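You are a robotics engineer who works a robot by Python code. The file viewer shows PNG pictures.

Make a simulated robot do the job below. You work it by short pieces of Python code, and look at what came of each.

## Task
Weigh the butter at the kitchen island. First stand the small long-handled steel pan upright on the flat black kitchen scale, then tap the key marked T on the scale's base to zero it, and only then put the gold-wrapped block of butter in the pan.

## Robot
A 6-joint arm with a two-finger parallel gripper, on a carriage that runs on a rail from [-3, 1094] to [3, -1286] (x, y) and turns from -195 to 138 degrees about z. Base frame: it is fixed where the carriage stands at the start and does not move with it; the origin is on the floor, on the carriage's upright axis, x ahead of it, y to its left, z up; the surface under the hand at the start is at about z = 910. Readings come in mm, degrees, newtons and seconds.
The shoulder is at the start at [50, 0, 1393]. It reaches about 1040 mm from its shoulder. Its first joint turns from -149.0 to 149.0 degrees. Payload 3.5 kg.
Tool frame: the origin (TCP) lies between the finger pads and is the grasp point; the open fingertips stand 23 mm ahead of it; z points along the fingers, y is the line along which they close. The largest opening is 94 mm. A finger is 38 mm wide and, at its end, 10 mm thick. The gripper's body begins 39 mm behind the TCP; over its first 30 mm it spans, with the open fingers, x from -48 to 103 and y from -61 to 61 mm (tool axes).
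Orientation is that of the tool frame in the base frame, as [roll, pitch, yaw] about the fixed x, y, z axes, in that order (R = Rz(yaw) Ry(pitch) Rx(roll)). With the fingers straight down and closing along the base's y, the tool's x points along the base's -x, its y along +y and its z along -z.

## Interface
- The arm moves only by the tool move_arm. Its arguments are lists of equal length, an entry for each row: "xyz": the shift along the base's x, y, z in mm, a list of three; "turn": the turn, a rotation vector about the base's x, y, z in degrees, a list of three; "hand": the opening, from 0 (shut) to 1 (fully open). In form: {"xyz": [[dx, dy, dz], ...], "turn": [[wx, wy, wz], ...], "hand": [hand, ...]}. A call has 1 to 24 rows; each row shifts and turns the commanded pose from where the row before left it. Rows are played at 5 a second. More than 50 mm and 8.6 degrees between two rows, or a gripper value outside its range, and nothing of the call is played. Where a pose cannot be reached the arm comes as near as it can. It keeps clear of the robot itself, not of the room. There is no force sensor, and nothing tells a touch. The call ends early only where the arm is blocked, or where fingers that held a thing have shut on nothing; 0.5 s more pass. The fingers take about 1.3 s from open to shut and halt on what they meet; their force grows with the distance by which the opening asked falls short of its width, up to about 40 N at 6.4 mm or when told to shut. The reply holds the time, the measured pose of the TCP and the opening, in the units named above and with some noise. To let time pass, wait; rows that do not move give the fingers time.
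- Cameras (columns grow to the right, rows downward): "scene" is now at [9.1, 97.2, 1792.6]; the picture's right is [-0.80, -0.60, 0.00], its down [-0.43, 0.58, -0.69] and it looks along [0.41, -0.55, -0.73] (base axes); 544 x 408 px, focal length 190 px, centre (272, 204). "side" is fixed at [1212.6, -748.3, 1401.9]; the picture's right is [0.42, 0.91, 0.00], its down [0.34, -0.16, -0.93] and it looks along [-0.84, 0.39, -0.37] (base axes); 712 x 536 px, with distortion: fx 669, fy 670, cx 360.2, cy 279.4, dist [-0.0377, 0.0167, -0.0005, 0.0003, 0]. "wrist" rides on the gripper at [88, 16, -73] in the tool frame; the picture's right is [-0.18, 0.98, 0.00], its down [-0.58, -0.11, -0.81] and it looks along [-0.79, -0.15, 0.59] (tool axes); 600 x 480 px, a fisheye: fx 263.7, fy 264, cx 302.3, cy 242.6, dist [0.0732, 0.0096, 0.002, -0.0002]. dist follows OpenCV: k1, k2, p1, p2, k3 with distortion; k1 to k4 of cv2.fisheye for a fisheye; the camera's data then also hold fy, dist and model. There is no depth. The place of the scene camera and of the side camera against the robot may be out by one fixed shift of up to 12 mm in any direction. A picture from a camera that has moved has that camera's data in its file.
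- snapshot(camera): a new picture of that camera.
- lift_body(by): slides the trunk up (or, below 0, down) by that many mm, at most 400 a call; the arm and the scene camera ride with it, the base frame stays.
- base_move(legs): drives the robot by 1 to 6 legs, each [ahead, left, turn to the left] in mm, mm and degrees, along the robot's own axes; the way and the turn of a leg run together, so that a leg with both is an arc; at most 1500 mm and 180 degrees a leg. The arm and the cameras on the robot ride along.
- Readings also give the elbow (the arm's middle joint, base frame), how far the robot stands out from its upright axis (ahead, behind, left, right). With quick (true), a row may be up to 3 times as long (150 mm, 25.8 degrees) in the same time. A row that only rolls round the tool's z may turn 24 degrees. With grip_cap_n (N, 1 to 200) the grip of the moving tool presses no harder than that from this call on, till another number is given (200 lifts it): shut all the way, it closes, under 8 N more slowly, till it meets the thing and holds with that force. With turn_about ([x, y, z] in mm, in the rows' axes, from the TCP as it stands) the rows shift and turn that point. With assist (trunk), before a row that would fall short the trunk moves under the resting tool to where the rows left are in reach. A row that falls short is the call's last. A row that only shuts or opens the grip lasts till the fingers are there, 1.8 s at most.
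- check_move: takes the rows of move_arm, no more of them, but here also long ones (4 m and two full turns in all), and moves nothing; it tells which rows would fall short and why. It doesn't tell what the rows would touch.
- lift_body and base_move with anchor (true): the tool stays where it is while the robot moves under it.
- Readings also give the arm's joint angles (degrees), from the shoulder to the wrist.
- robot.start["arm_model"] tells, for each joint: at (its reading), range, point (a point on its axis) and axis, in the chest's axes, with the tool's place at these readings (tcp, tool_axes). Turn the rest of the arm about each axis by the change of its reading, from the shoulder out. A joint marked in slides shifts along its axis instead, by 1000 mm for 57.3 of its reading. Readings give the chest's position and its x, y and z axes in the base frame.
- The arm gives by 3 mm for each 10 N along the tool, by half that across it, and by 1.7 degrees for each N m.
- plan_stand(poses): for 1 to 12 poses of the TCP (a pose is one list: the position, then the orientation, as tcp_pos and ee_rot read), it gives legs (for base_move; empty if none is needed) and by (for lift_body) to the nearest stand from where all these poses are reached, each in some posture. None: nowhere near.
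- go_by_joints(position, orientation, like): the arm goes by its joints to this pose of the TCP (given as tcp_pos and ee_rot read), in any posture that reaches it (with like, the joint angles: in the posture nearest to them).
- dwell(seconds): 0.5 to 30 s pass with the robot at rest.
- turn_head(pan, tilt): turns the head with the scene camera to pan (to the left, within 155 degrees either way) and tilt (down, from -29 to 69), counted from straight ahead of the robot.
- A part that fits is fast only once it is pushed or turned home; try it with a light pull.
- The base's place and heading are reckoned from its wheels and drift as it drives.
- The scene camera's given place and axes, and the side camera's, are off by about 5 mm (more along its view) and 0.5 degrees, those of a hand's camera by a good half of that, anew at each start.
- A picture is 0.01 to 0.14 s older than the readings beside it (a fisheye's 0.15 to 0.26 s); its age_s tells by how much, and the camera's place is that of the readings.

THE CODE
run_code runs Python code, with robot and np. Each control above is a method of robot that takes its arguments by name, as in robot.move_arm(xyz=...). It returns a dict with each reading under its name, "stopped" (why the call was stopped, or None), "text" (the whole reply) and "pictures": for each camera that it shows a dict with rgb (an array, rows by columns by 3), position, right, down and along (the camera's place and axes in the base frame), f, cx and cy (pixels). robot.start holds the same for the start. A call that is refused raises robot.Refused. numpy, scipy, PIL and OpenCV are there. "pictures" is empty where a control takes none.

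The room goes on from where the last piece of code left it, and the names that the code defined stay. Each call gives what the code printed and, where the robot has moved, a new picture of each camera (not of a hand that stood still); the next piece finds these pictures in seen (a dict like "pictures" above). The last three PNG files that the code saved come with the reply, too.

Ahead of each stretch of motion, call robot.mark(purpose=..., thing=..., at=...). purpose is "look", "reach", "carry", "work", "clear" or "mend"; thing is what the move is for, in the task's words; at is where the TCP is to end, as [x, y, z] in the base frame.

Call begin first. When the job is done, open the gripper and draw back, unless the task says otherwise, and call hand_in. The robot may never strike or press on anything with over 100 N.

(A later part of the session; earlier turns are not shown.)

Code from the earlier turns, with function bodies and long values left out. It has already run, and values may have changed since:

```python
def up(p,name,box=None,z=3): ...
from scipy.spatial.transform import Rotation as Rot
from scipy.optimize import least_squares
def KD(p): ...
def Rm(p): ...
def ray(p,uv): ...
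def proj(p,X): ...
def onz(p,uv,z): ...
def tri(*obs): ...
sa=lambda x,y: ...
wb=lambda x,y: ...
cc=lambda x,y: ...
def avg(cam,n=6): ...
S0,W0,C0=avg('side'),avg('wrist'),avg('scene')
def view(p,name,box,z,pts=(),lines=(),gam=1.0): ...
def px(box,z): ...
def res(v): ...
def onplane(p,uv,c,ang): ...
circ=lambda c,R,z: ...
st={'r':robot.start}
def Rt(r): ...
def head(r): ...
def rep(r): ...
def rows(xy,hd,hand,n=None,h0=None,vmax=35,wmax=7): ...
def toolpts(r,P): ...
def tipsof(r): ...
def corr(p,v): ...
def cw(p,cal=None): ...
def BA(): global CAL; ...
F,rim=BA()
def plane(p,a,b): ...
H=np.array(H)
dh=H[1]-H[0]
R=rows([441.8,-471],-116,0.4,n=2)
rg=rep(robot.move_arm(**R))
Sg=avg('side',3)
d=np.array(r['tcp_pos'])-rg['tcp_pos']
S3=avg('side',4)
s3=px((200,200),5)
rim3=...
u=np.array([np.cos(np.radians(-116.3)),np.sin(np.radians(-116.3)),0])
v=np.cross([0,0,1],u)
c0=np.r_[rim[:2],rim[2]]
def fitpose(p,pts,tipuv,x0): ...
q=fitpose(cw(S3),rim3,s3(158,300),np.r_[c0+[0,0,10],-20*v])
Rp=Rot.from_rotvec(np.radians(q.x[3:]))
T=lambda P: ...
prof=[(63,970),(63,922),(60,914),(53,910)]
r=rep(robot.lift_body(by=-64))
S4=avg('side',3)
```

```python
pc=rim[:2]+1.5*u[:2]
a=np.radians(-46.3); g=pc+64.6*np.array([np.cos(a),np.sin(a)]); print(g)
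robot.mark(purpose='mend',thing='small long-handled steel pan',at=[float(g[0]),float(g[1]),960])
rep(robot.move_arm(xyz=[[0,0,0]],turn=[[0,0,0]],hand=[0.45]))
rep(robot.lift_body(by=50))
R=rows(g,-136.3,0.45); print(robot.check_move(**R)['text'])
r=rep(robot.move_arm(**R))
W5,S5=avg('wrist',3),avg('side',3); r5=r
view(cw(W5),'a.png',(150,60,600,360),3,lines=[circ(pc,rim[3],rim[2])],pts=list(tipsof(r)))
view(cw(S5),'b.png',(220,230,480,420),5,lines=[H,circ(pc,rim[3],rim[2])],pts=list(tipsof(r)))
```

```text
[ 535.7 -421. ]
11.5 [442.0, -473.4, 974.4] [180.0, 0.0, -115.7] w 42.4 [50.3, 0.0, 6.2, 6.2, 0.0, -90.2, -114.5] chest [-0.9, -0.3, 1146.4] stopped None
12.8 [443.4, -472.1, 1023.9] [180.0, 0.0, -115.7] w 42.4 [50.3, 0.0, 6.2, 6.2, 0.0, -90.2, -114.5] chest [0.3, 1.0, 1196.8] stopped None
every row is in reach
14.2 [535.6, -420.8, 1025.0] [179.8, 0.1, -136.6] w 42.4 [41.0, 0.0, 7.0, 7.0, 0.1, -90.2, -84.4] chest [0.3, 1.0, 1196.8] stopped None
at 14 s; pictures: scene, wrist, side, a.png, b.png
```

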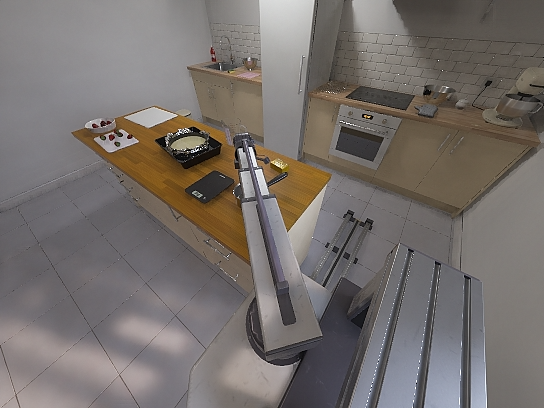

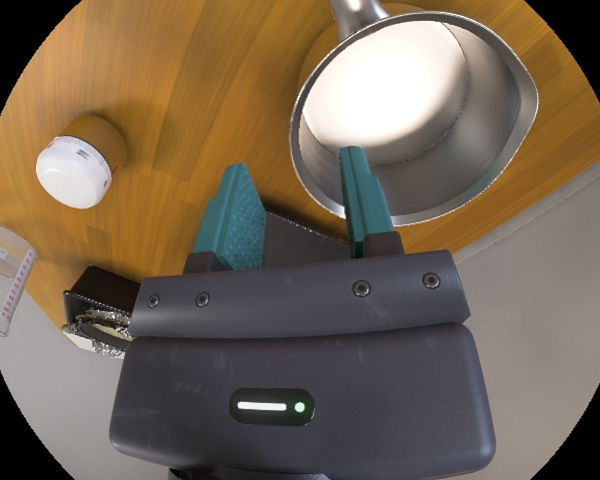

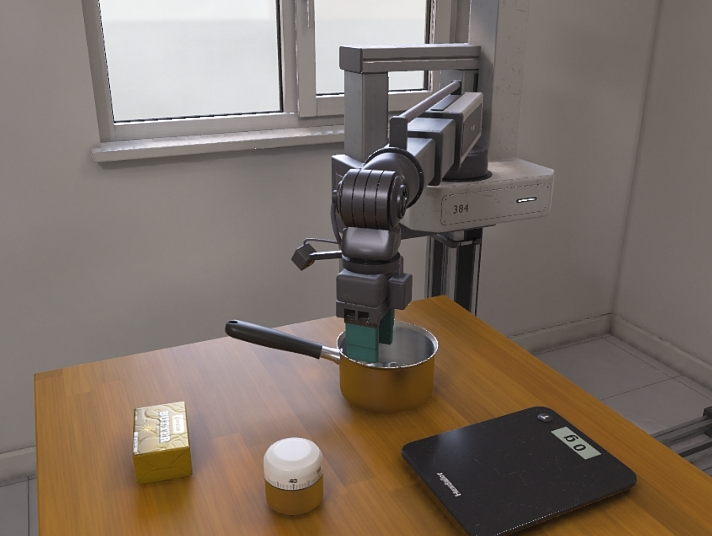

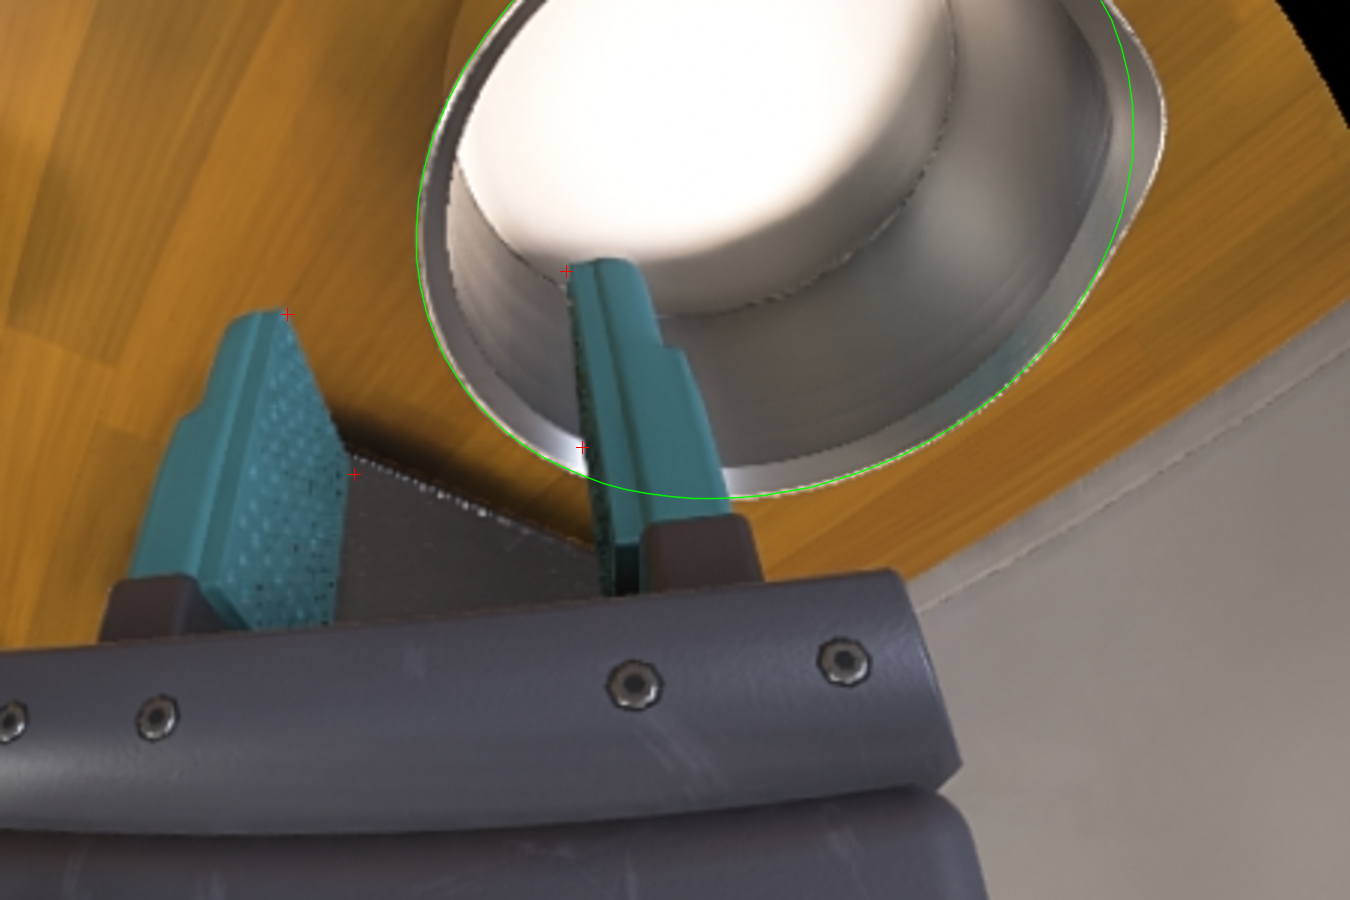

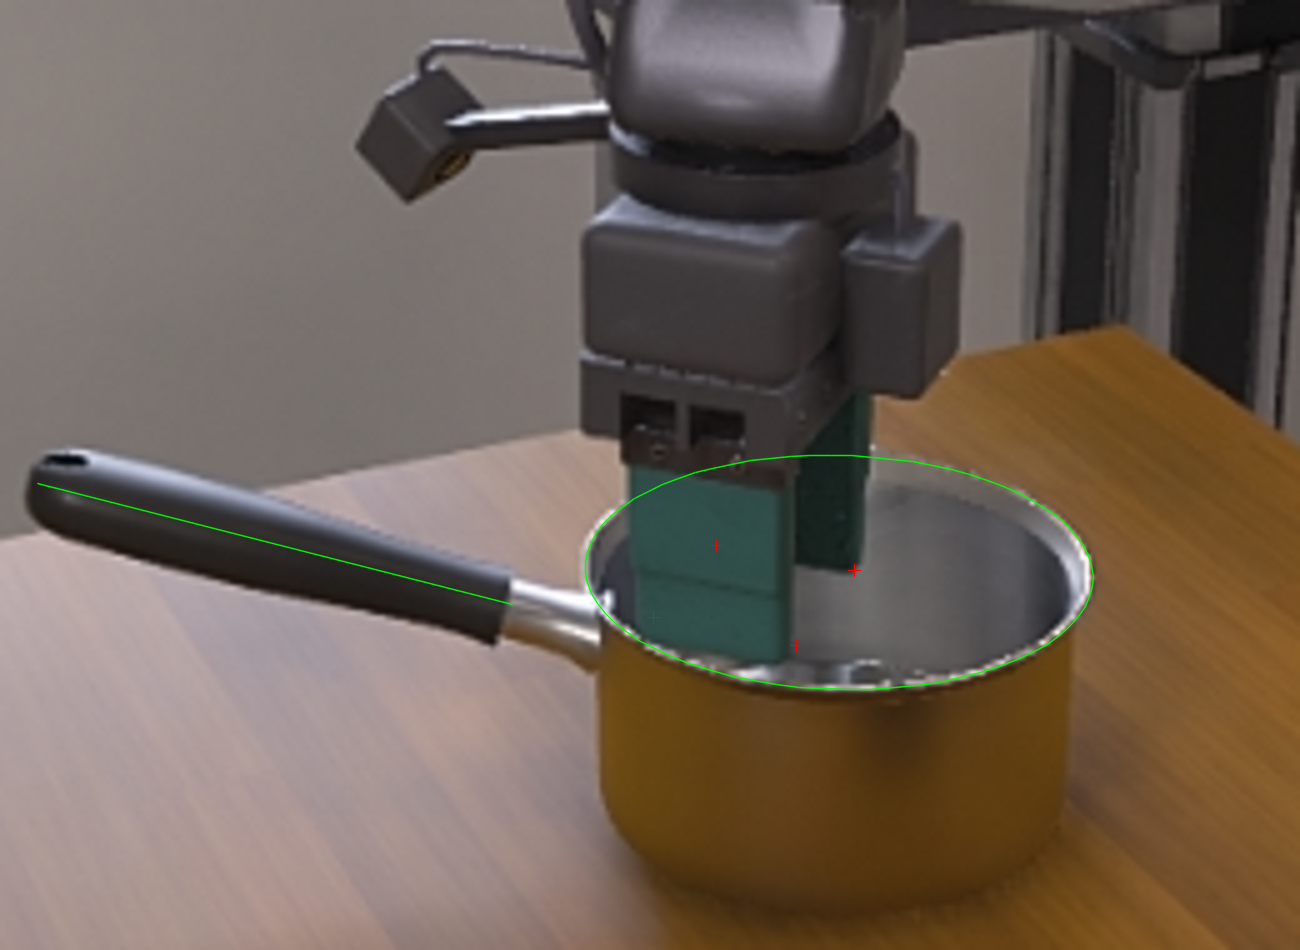

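```python
robot.mark(purpose='reach',thing='small long-handled steel pan',at=[float(g[0]),float(g[1]),961])
rep(robot.lift_body(by=-64))
rg=rep(robot.move_arm(xyz=[[0,0,0]],turn=[[0,0,0]],hand=[0]))
Sg,Wg=avg('side',3),avg('wrist',3)
tgt=np.array([722,-345.]); gt=tgt+(g-pc)
robot.mark(purpose='carry',thing='small long-handled steel pan',at=[float(gt[0]),float(gt[1]),979])
r=rep(robot.lift_body(by=60))
S6,W6=avg('side',3),avg('wrist',3); r6=r
d=np.array(r['tcp_pos'])-rg['tcp_pos']
view(cw(Sg),'a.png',(200,230,460,420),5,lines=[H,circ(pc,rim[3],rim[2])])
view(cw(S6),'b.png',(200,220,460,420),5,lines=[H+d,circ(pc,rim[3],rim[2])+d])
```

```text
15.3 [535.9, -421.4, 957.9] [179.7, 0.1, -136.5] w 42.4 [41.0, 0.0, 7.0, 7.0, 0.1, -90.2, -84.5] chest [0.3, 0.1, 1131.3] stopped None
16.6 [535.0, -420.3, 960.5] [179.5, 0.1, -136.5] w 10.0 [41.0, 0.0, 7.0, 7.0, 0.1, -90.5, -84.5] chest [-0.3, 0.0, 1133.3] stopped None
17.7 [535.6, -421.3, 1022.7] [-179.8, 0.0, -136.6] w 9.7 [40.9, 0.0, 6.9, 6.9, 0.0, -89.8, -84.4] chest [0.6, 0.1, 1194.8] stopped None
at 18 s; pictures: scene, wrist, side, a.png, b.png
```

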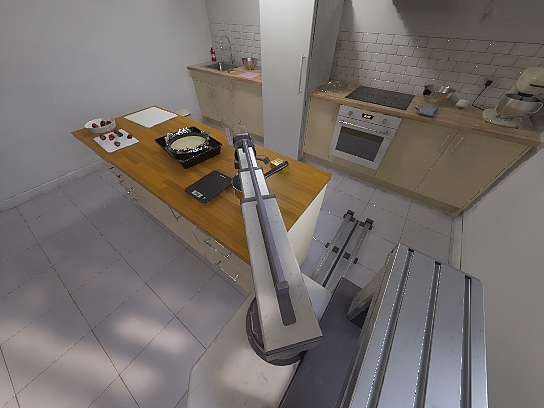

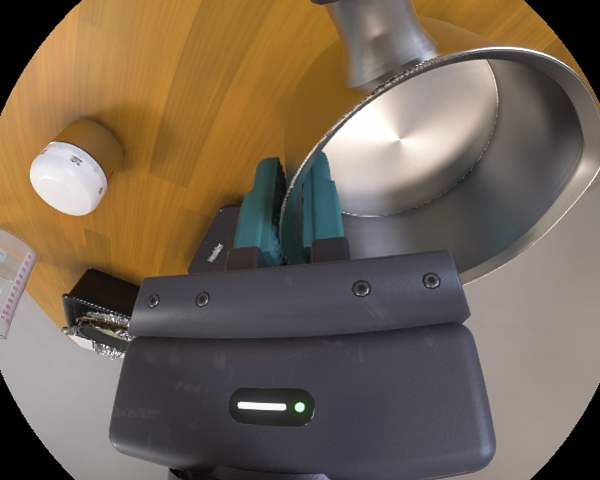

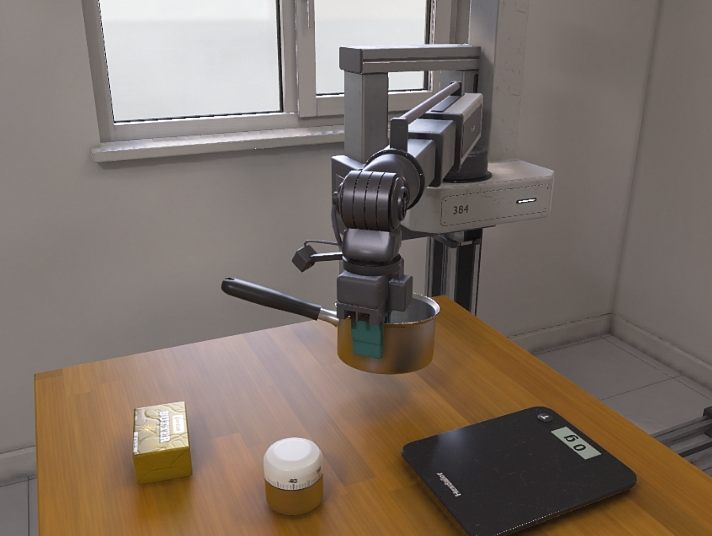

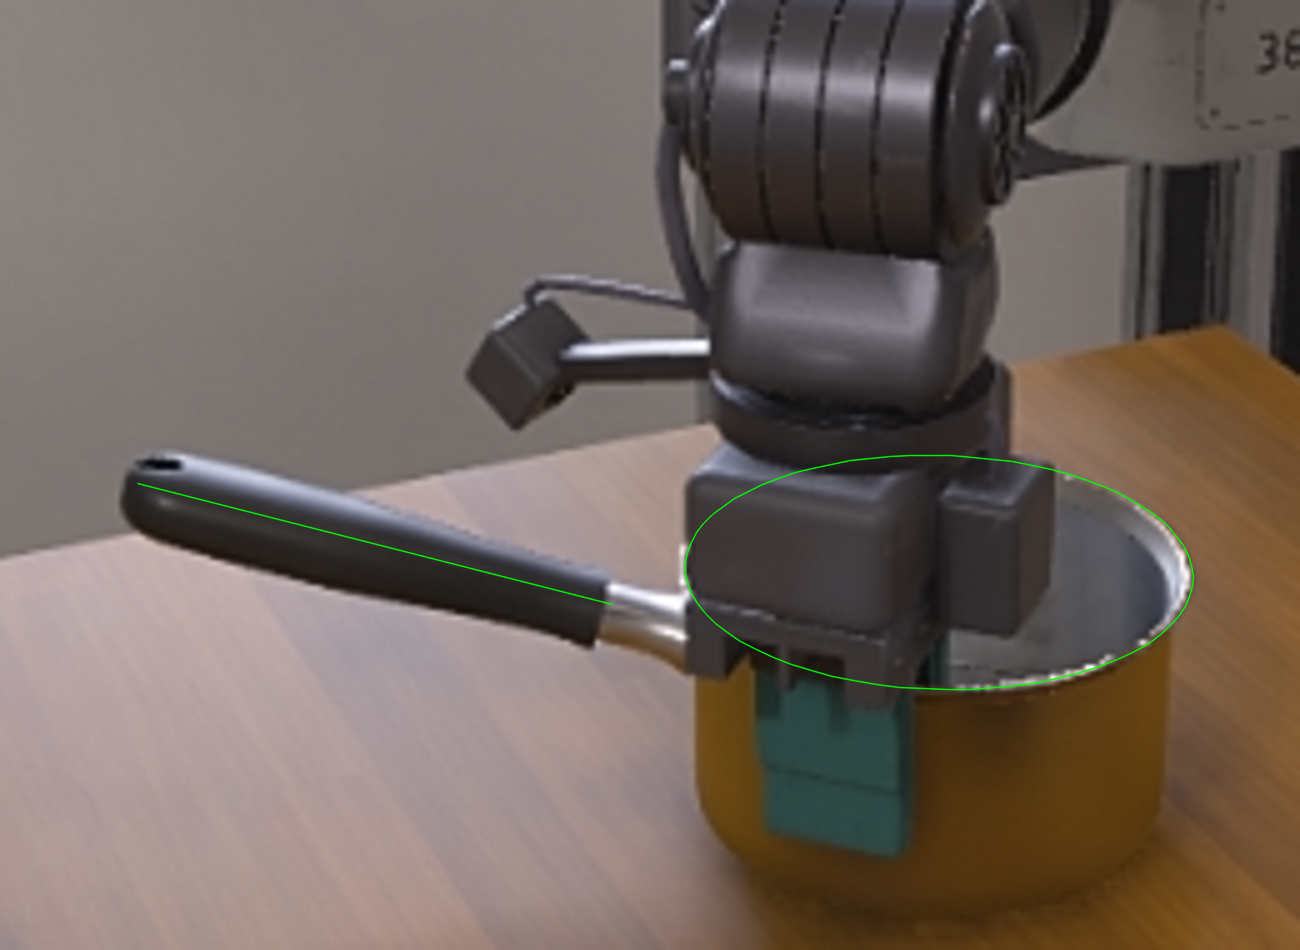

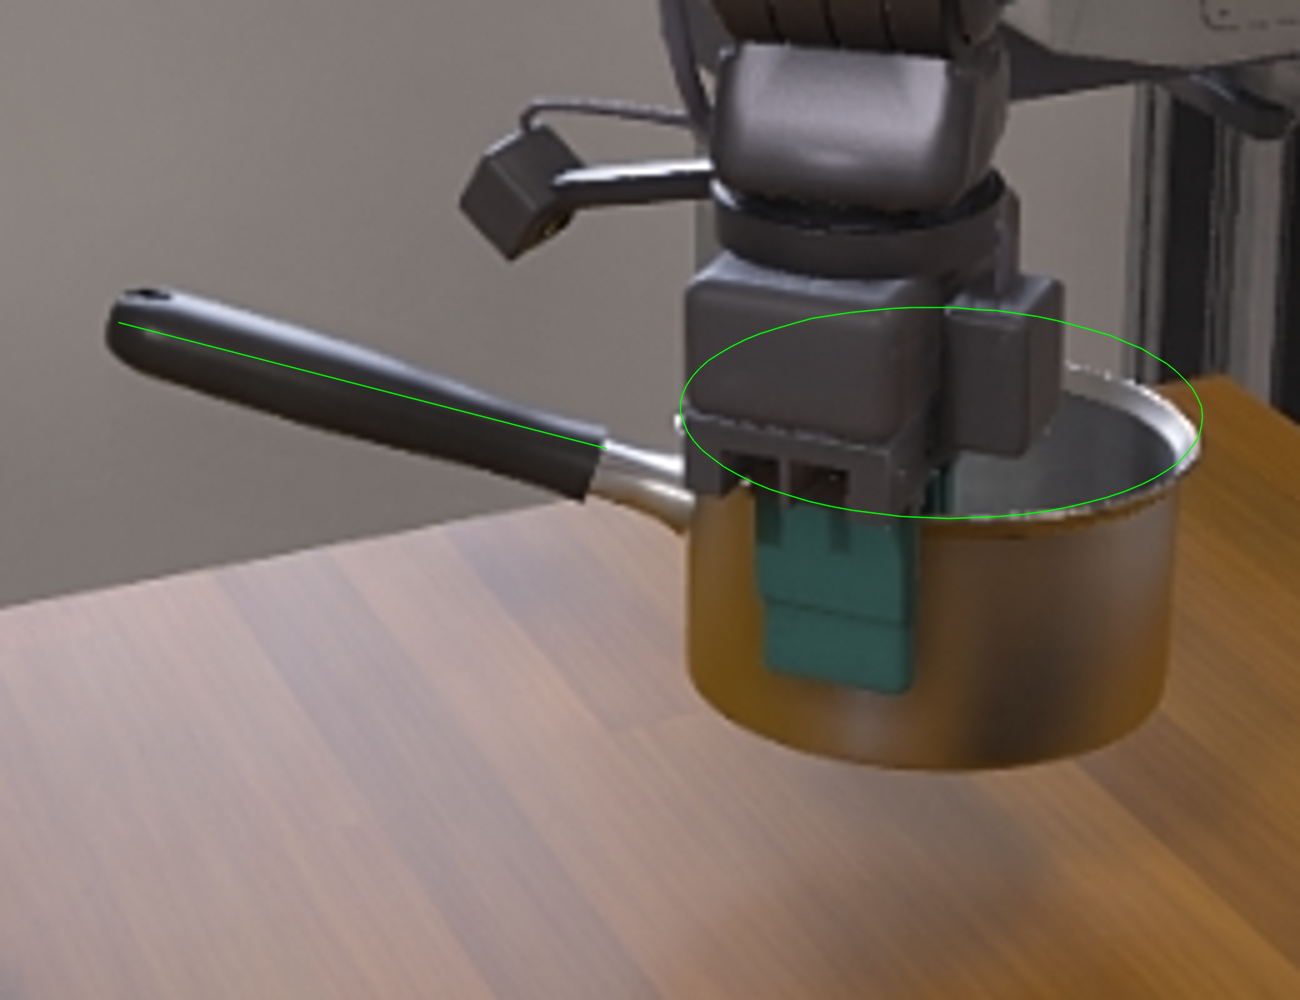

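```python
view(cw(W6),'a.png',(260,20,600,300),4)
print([onz(cw(S0),sa(*q),928) for q in [(640,455),(990,352),(1060,365),(1300,548),(1290,590),(900,730),(790,725),(608,497)]])
```

```text
[array([ 640.2, -414.5,  928. ]), array([ 637.5, -243. ,  928. ]), array([ 658. , -222.2,  928. ]), array([ 791.9, -221.5,  928. ]), array([ 808. , -242.6,  928. ]), array([ 806.6, -410. ,  928. ]), array([ 789.8, -441.2,  928. ]), array([ 658.7, -438.5,  928. ])]
at 18 s; pictures: a.png
```

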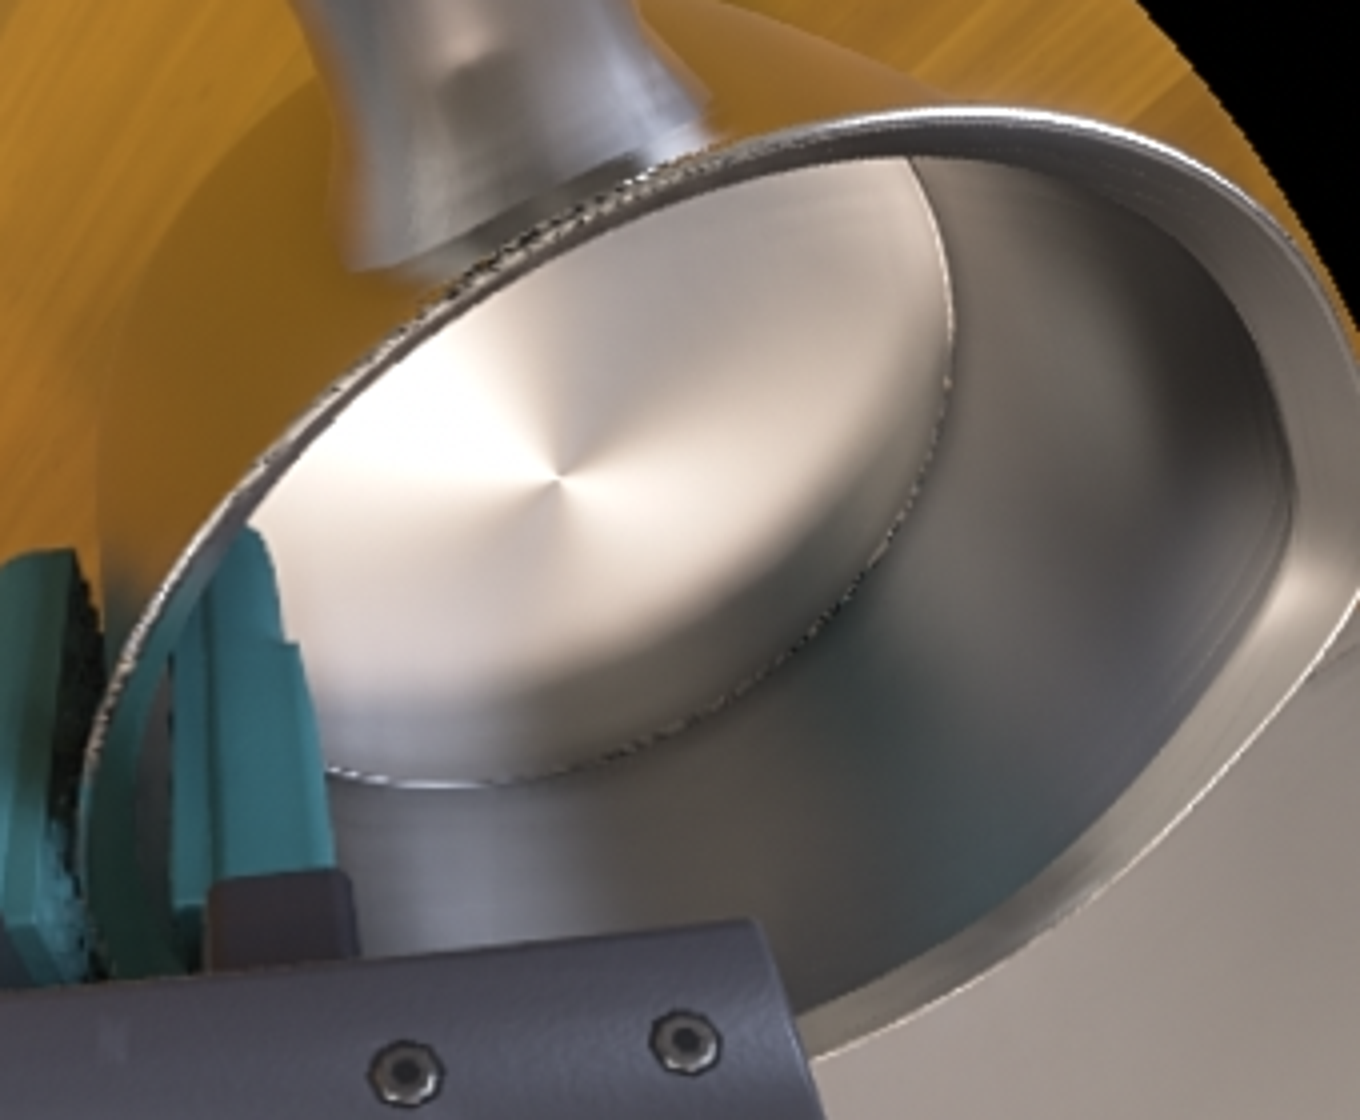

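```python
w6=px((260,20),4); s6=px((200,220),5)
pw=[w6(*q) for q in[(85,820),(120,670),(200,545),(335,388),(530,240),(720,152),(900,112),(820,1058),(960,992),(1080,910)]]
ps=[s6(*q) for q in[(1075,366),(1160,395),(1201,447),(1150,495),(1060,513),(980,517)]]
fl=[w6(*q) for q in[(335,772),(450,786),(620,755),(780,660),(880,555),(945,385),(940,230),(912,160)]]
def f(x):
    R=Rot.from_rotvec(np.radians([x[3],x[4],0])); c=x[:3]; n=R.apply([0,0,1]); out=[]
    for p,pts,cc_,rad in((cw(W6),pw,c,rim[3]),(cw(S6),ps,c,rim[3]),(cw(W6),fl,c-n*x[5],x[6])):
        for uv in pts:
            o,d=ray(p,uv); X=o+d*((cc_-o)@n)/(d@n); out.append(np.linalg.norm(X-cc_)-rad)
    out+=list(proj(cw(W6),c-n*x[5])[0]-w6(559,480))
    return out
q=least_squares(f,[491,-374,1035,0,0,67,62]); print(q.x,q.fun)
tilt=np.array([q.x[3],q.x[4],0]); Rfix=Rot.from_rotvec(np.radians(-tilt))
off=Rfix.apply(q.x[:3]-r6['tcp_pos']); print('rim centre from tcp',off,'tilt',np.linalg.norm(tilt))
gt=tgt-off[:2]; zt=928+(rim[2]-910)-off[2]; print(gt,zt)
def rows3(xy,Rgoal,hand,n=None,vmax=35,wmax=7,bulge=(0,0)):
    r=st['r']; R0=Rt(r); d=np.array(xy[:2],float)-r['tcp_pos'][:2]; w=(Rgoal*R0.inv()).as_rotvec()
    if n is None: n=int(max(2,np.ceil(1.5*np.linalg.norm(d)/vmax),np.ceil(1.5*np.degrees(np.linalg.norm(w))/wmax)))
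    uu=np.linspace(0,1,n+1); s=3*uu**2-2*uu**3
    z=np.array([172*(Rot.from_rotvec(w*k)*R0).apply([0,0,1])[2] for k in s])
    P=np.c_[np.outer(s,d)+np.outer(4*s*(1-s),bulge),z]
    return dict(xyz=np.diff(P,axis=0).tolist(),turn=np.outer(np.diff(s),np.degrees(w)).tolist(),hand=[hand]*n)
R=rows3(gt,Rfix*Rt(r6),0); print(len(R['xyz']),robot.check_move(**R)['text'])
```

```text
[ 491.5 -376.1 1035.6   -3.5   -3.9   66.6   64. ] [ 0.   0.6  0.1  0.3  0.6  0.6  0.6 -1.1  0.2  0.1  0.4  1.5  0.9  1.7
 -0.1 -1.1  0.2  0.1  0.3 -0.5  0.3 -0.7 -0.   0.3 -0.1 -0. ]
rim centre from tcp [-43.   44.2  18.6] tilt 5.268040294853548
[ 765.  -389.2] 978.9253322393822
10 every row is in reach
at 18 s; pictures: scene, wrist, side
```

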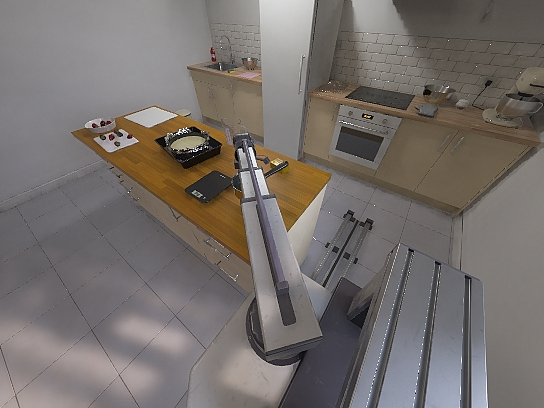

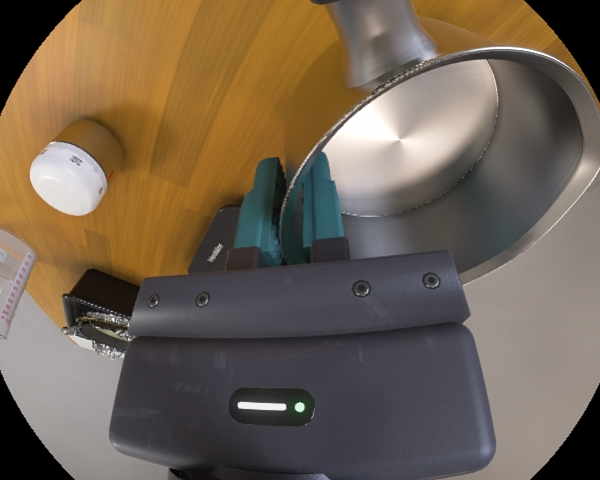

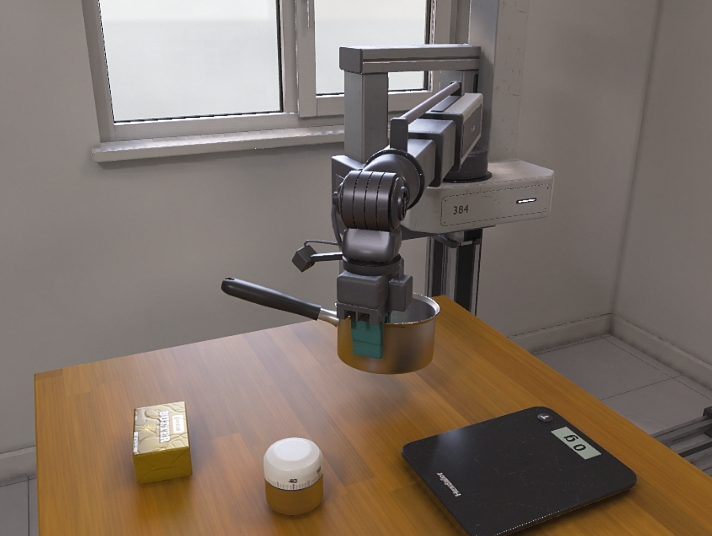

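```python
robot.mark(purpose='carry',thing='small long-handled steel pan',at=[float(gt[0]),float(gt[1]),979])
R=rows3(gt,Rfix*Rt(r6),0,n=12)
r=rep(robot.move_arm(**R))
S7,W7=avg('side',3),avg('wrist',3); r7=r
print('wrist change',np.abs(W7['rgb'][60:230,350:560].astype(float)-W6['rgb'][60:230,350:560]).mean())
if r['stopped'] is None and np.linalg.norm(np.array(r['tcp_pos'][:2])-gt)<5:
    r=rep(robot.lift_body(by=float(zt+1.0-r['tcp_pos'][2])))
S8=avg('side',3)
view(cw(S7),'a.png',(380,300,660,536),4,lines=[circ(tgt,rim[3],r7['tcp_pos'][2]+off[2])])
view(cw(S8),'b.png',(380,300,660,536),4,lines=[circ(tgt,rim[3],997.6),circ(tgt,63,928)])
```

```text
20.8 [764.7, -389.1, 1021.1] [174.8, -0.5, -136.4] w 9.7 [28.8, 0.0, 12.3, 12.3, 1.1, -95.0, -72.2] chest [-0.2, 0.4, 1193.7] stopped None
wrist change 27.789673202614377
21.9 [765.7, -389.6, 980.9] [174.8, -0.2, -136.5] w 9.7 [28.9, 0.0, 12.3, 12.3, 1.2, -95.0, -72.3] chest [1.2, -0.5, 1152.4] stopped None
at 22 s; pictures: scene, wrist, side, a.png, b.png
```

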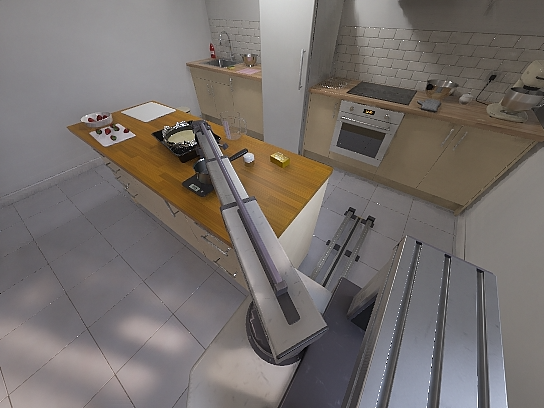

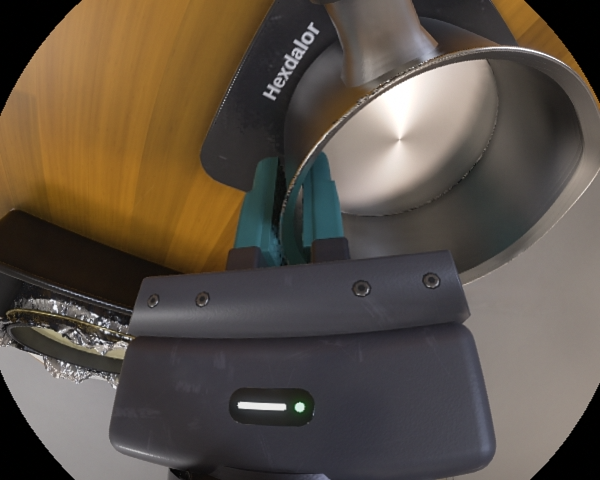

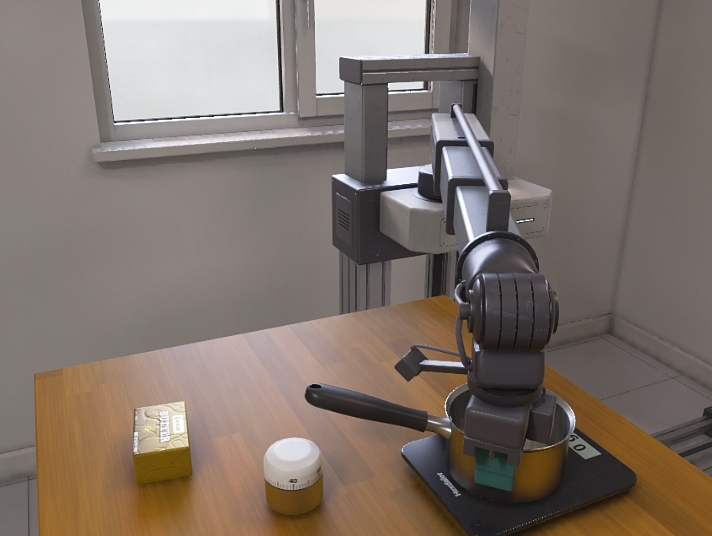

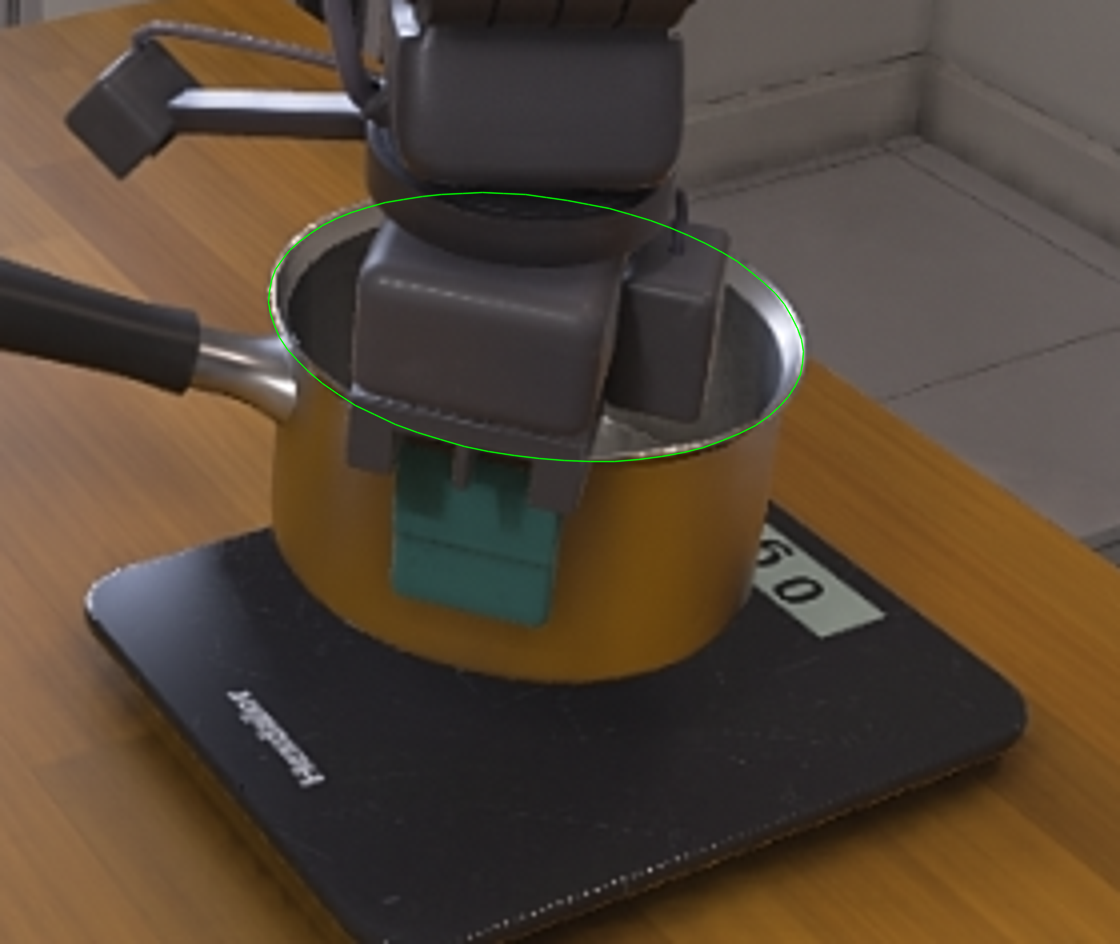

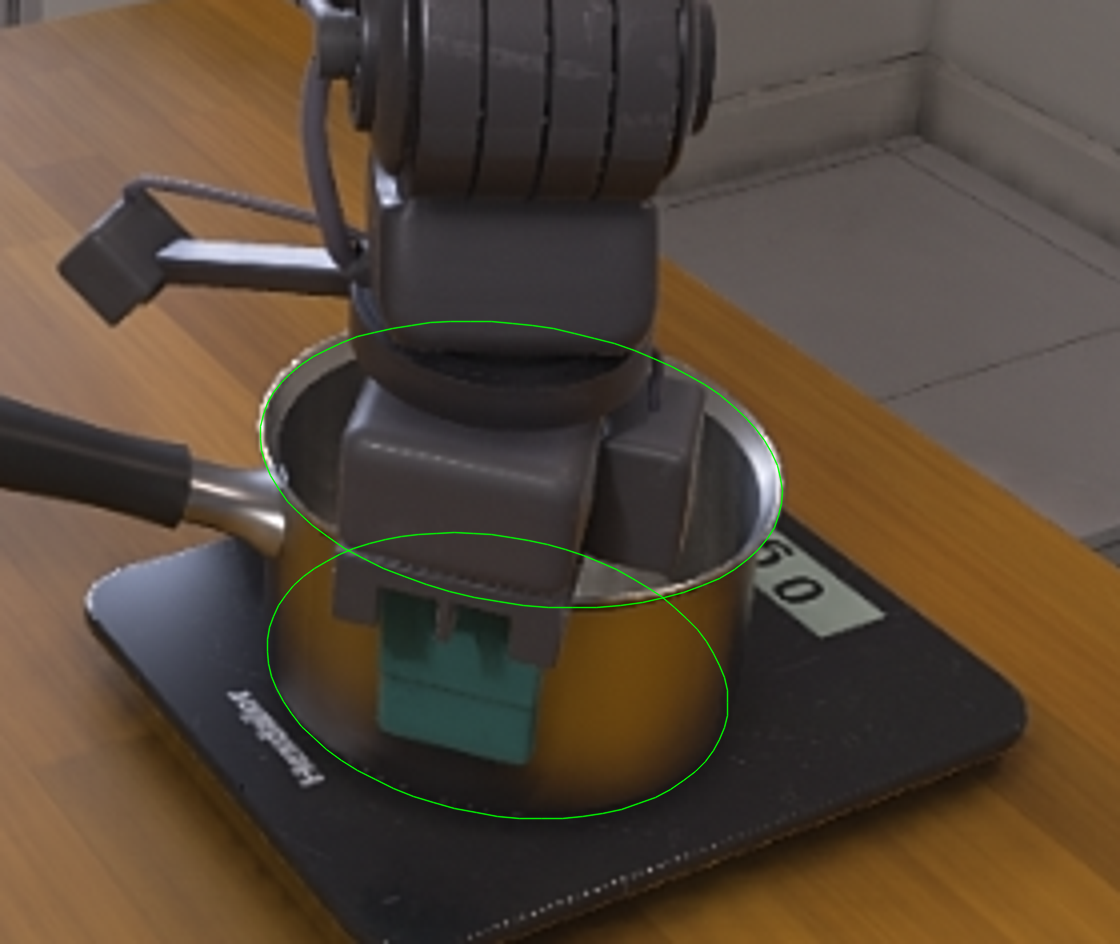

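```python
r=rep(robot.lift_body(by=-3))
S8=avg('side',2)
view(cw(S8),'b.png',(380,300,660,536),4,lines=[circ(tgt,rim[3],997.6)])
```

```text
22.6 [766.1, -388.8, 978.0] [174.8, -0.2, -136.5] w 9.7 [28.9, 0.0, 12.3, 12.3, 1.3, -95.1, -72.3] chest [-0.4, 1.0, 1150.6] stopped None
at 23 s; pictures: scene, wrist, side, b.png
```

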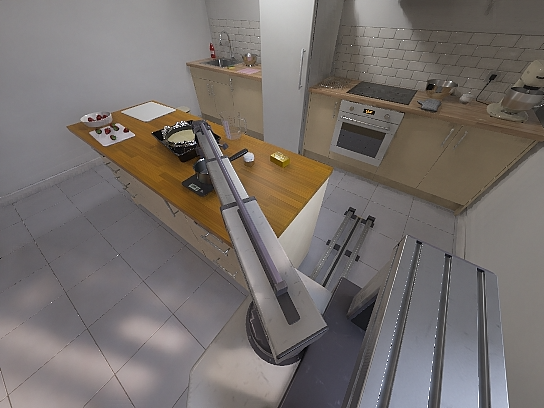

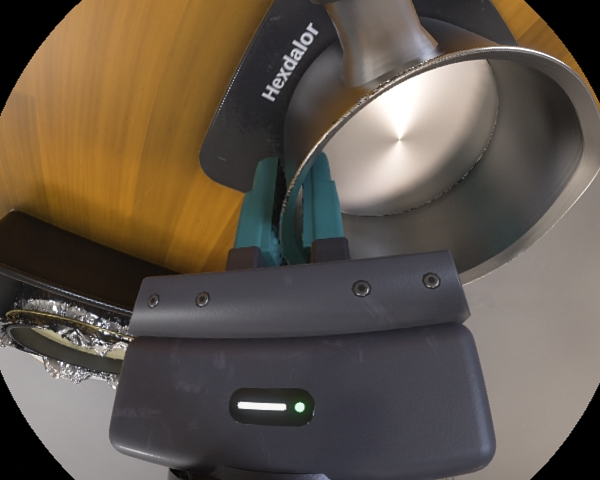

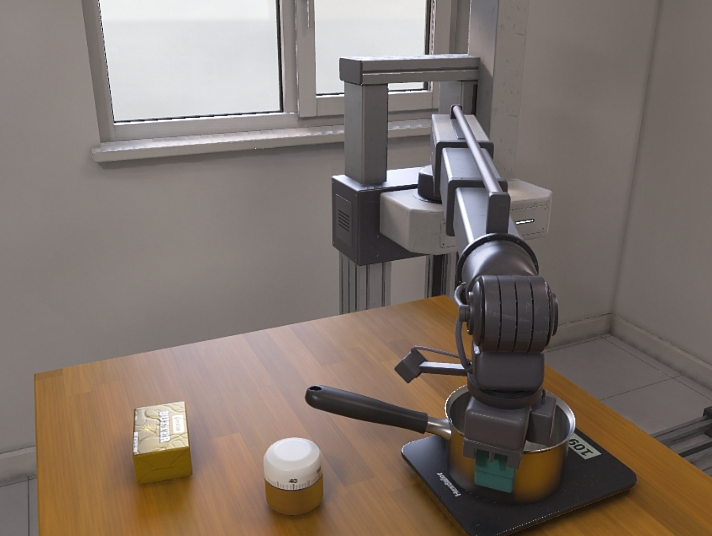

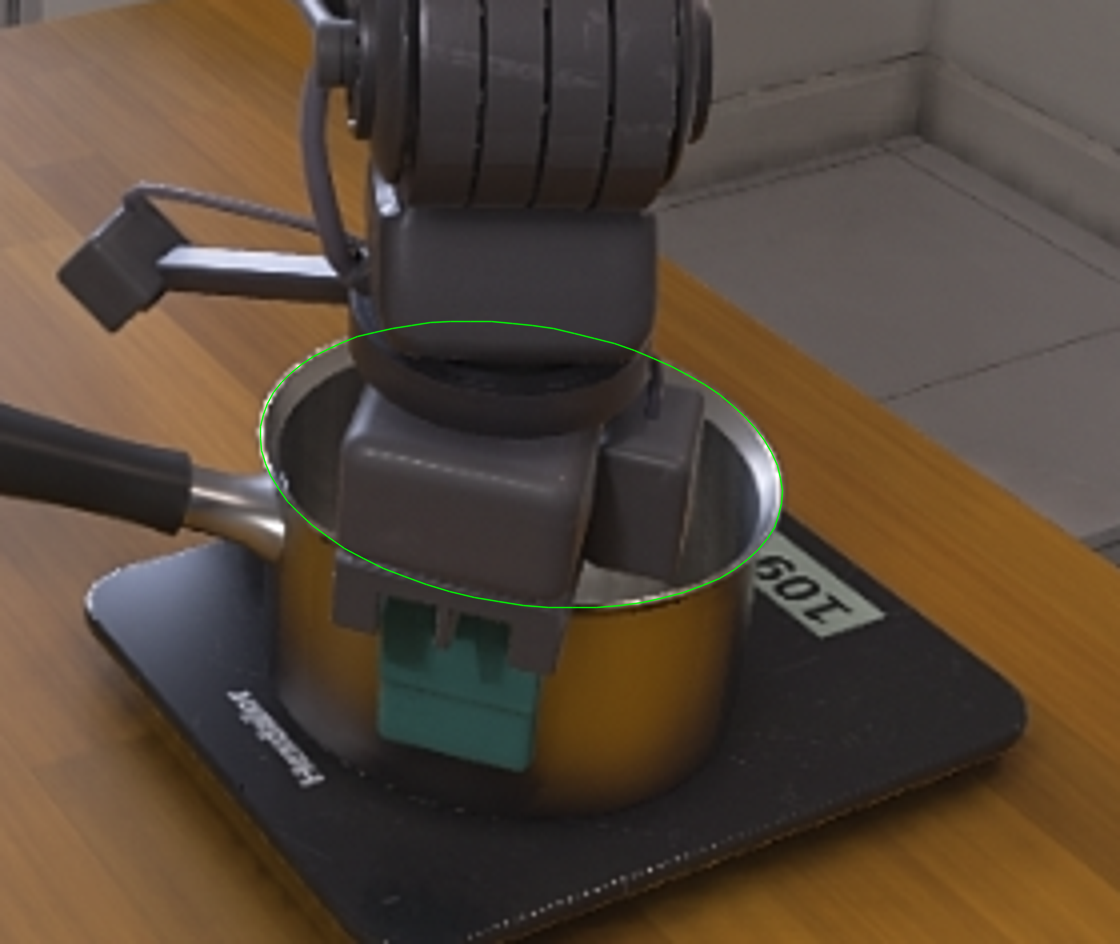

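```python
robot.mark(purpose='clear',thing='small long-handled steel pan',at=[766,-389,1043])
rep(robot.move_arm(xyz=[[0,0,0]],turn=[[0,0,0]],hand=[0.42]))
rep(robot.lift_body(by=65))
W9,S9=avg('wrist',3),avg('side',3); r9=st['r']
down=lambda hd:Rot.from_euler('xyz',[180,0,hd],degrees=True)
kt=np.array([663,-238.])
R=rows3(kt,down(122),0,wmax=8.4); n=len(R['xyz']); R['hand']=[float(max(0,0.42*(1-(i+1)/8))) for i in range(n)]
c=robot.check_move(**R)['text']; print(n,c)
view(cw(S9),'b.png',(380,300,660,536),4,lines=[circ(tgt,rim[3],997.6)])
if c.startswith('every'):
    robot.mark(purpose='reach',thing='key marked T',at=[663,-238,954])
    r=rep(robot.move_arm(**R))
    W10,S10=avg('wrist',4),avg('side',4); r10=r
    view(cw(W10),'a.png',(150,20,450,280),4,lines=[circ(tgt,rim[3],997.6)],pts=[F[k] for k in('T','d0','d1','d2','d3')])
    view(cw(S10),'b.png',(380,300,660,536),4,lines=[circ(tgt,rim[3],997.6)],pts=list(toolpts(r,[[a,b,23] for a in(-19,19) for b in(-10,10)])))
```

```text
23.6 [763.4, -389.0, 977.4] [174.8, -0.2, -136.5] w 39.6 [28.9, 0.0, 12.3, 12.3, 1.3, -95.1, -72.3] chest [-0.0, -0.5, 1149.8] stopped None
25.0 [764.8, -389.8, 1041.2] [174.8, -0.2, -136.5] w 39.6 [28.9, 0.0, 12.3, 12.3, 1.3, -95.1, -72.3] chest [0.4, -0.5, 1213.7] stopped None
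19 every row is in reach
29.0 [662.5, -237.9, 1040.8] [-180.0, -0.2, 122.2] w 0.0 [21.3, 0.0, 7.4, 7.4, 0.1, -90.1, 36.6] chest [0.2, -0.4, 1213.8] stopped None
at 29 s; pictures: scene, wrist, side, a.png, b.png
```

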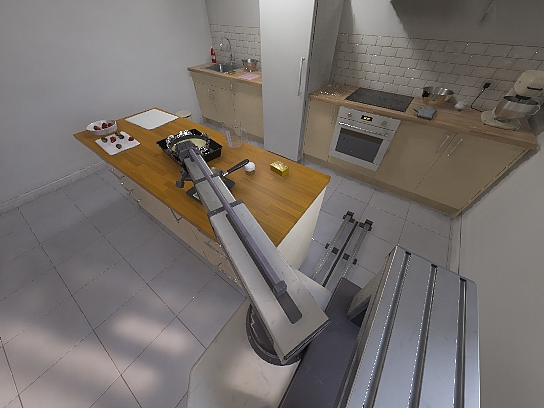

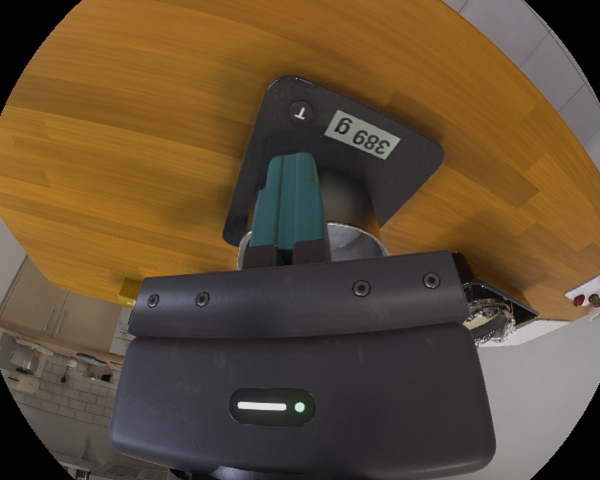

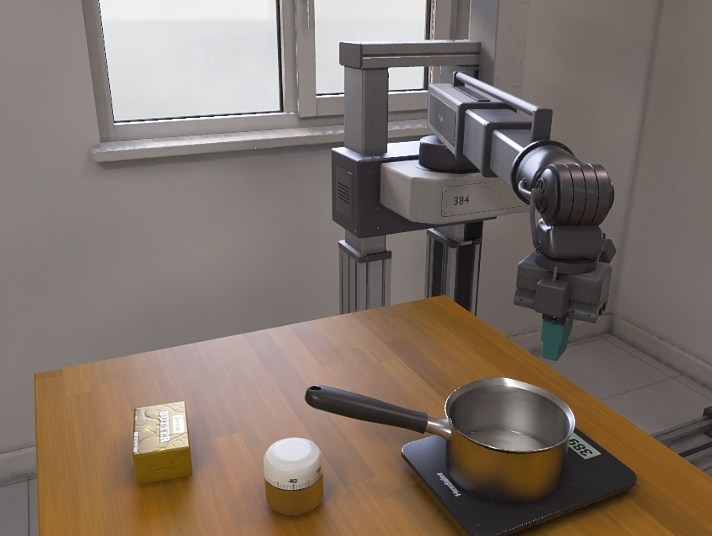

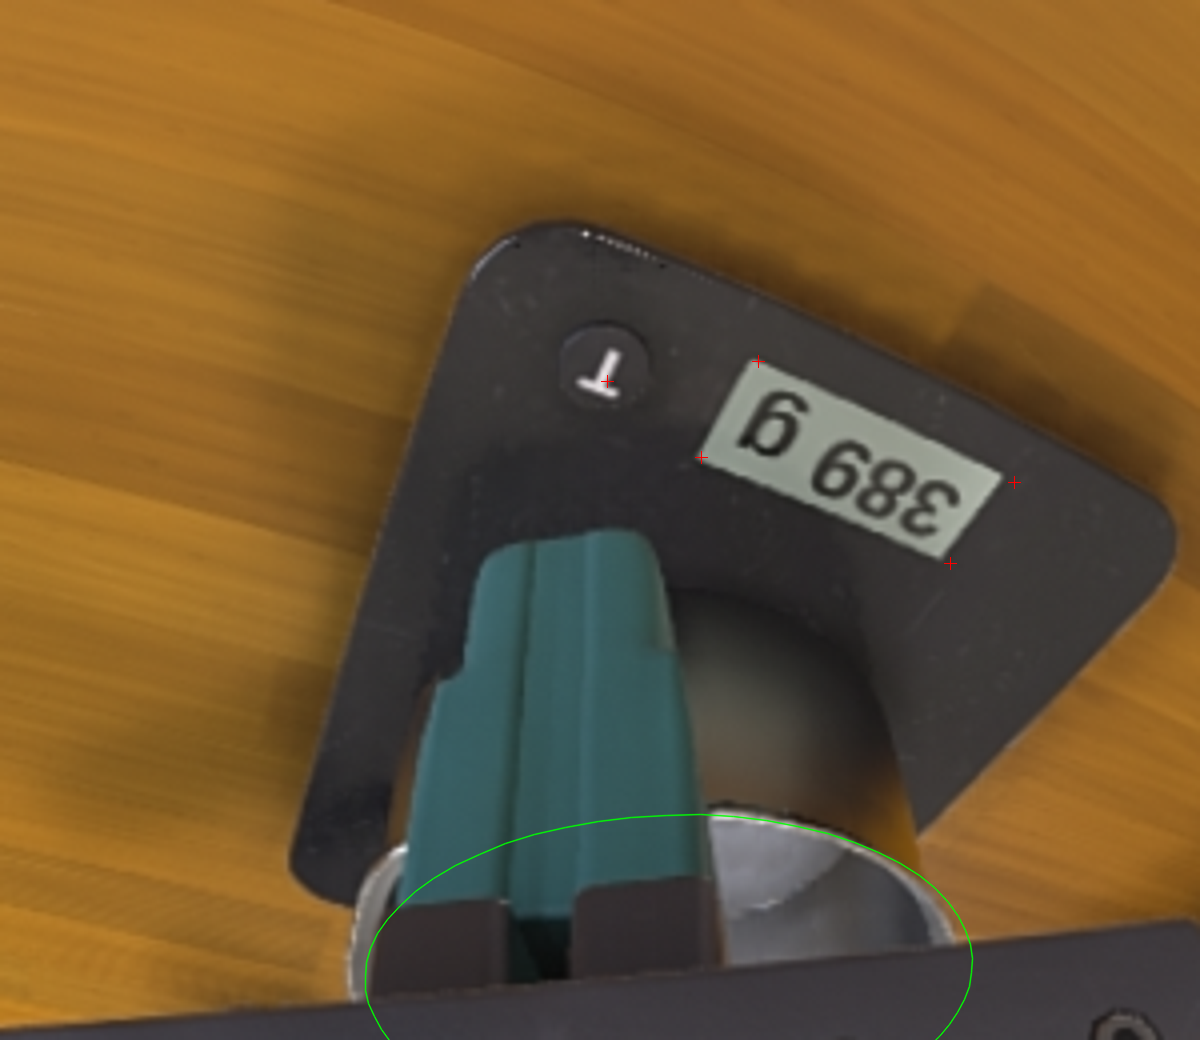

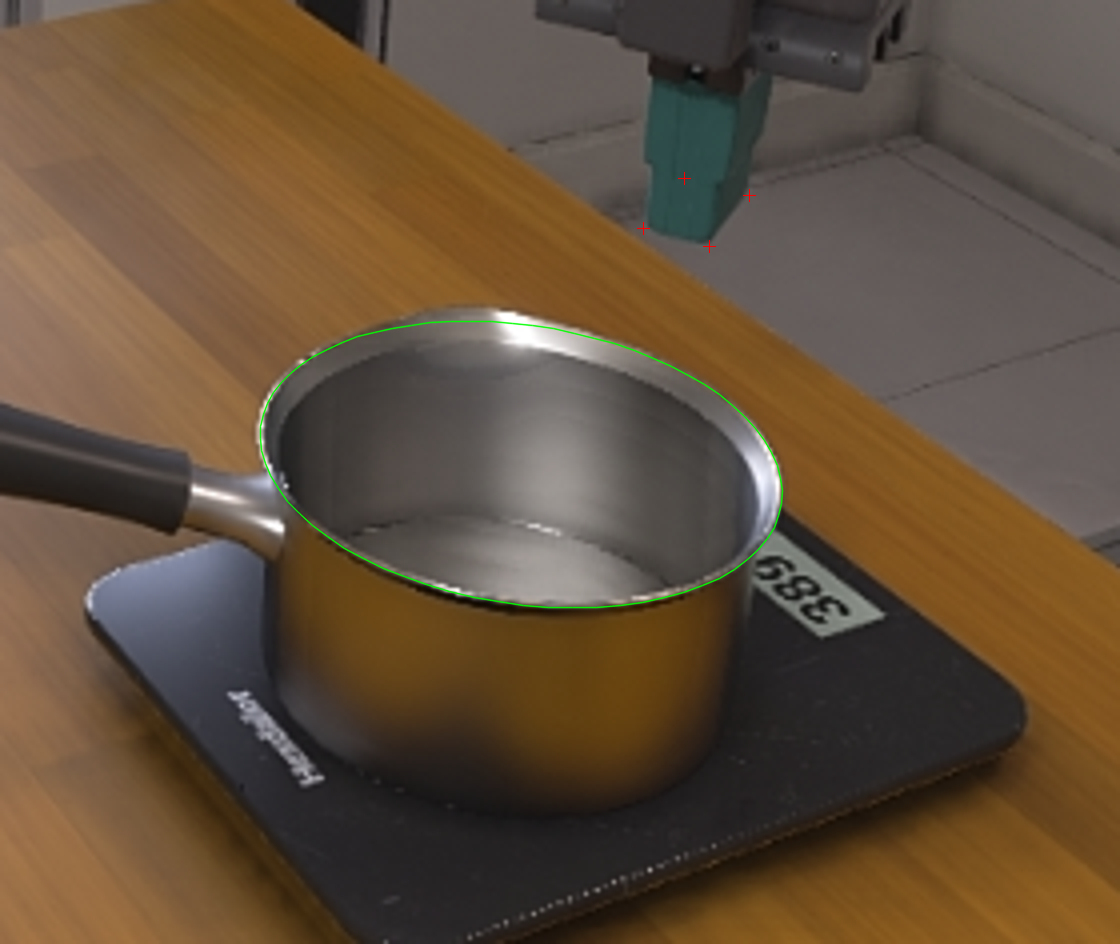

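```python
robot.mark(purpose='work',thing='key marked T',at=[663,-238,952])
r=rep(robot.lift_body(by=-89))
W11=robot.snapshot(camera='wrist')['pictures']['wrist']
view(cw(W11),'a.png',(180,60,520,300),4,pts=[F[k] for k in('T','d0','d1','d2','d3')],gam=.7)
```

```text
30.6 [662.1, -237.6, 953.1] [-180.0, -0.2, 122.2] w 0.0 [21.3, 0.0, 7.4, 7.4, 0.1, -90.1, 36.5] chest [-0.5, -0.0, 1123.2] stopped None
at 31 s; pictures: scene, wrist, side, a.png
```

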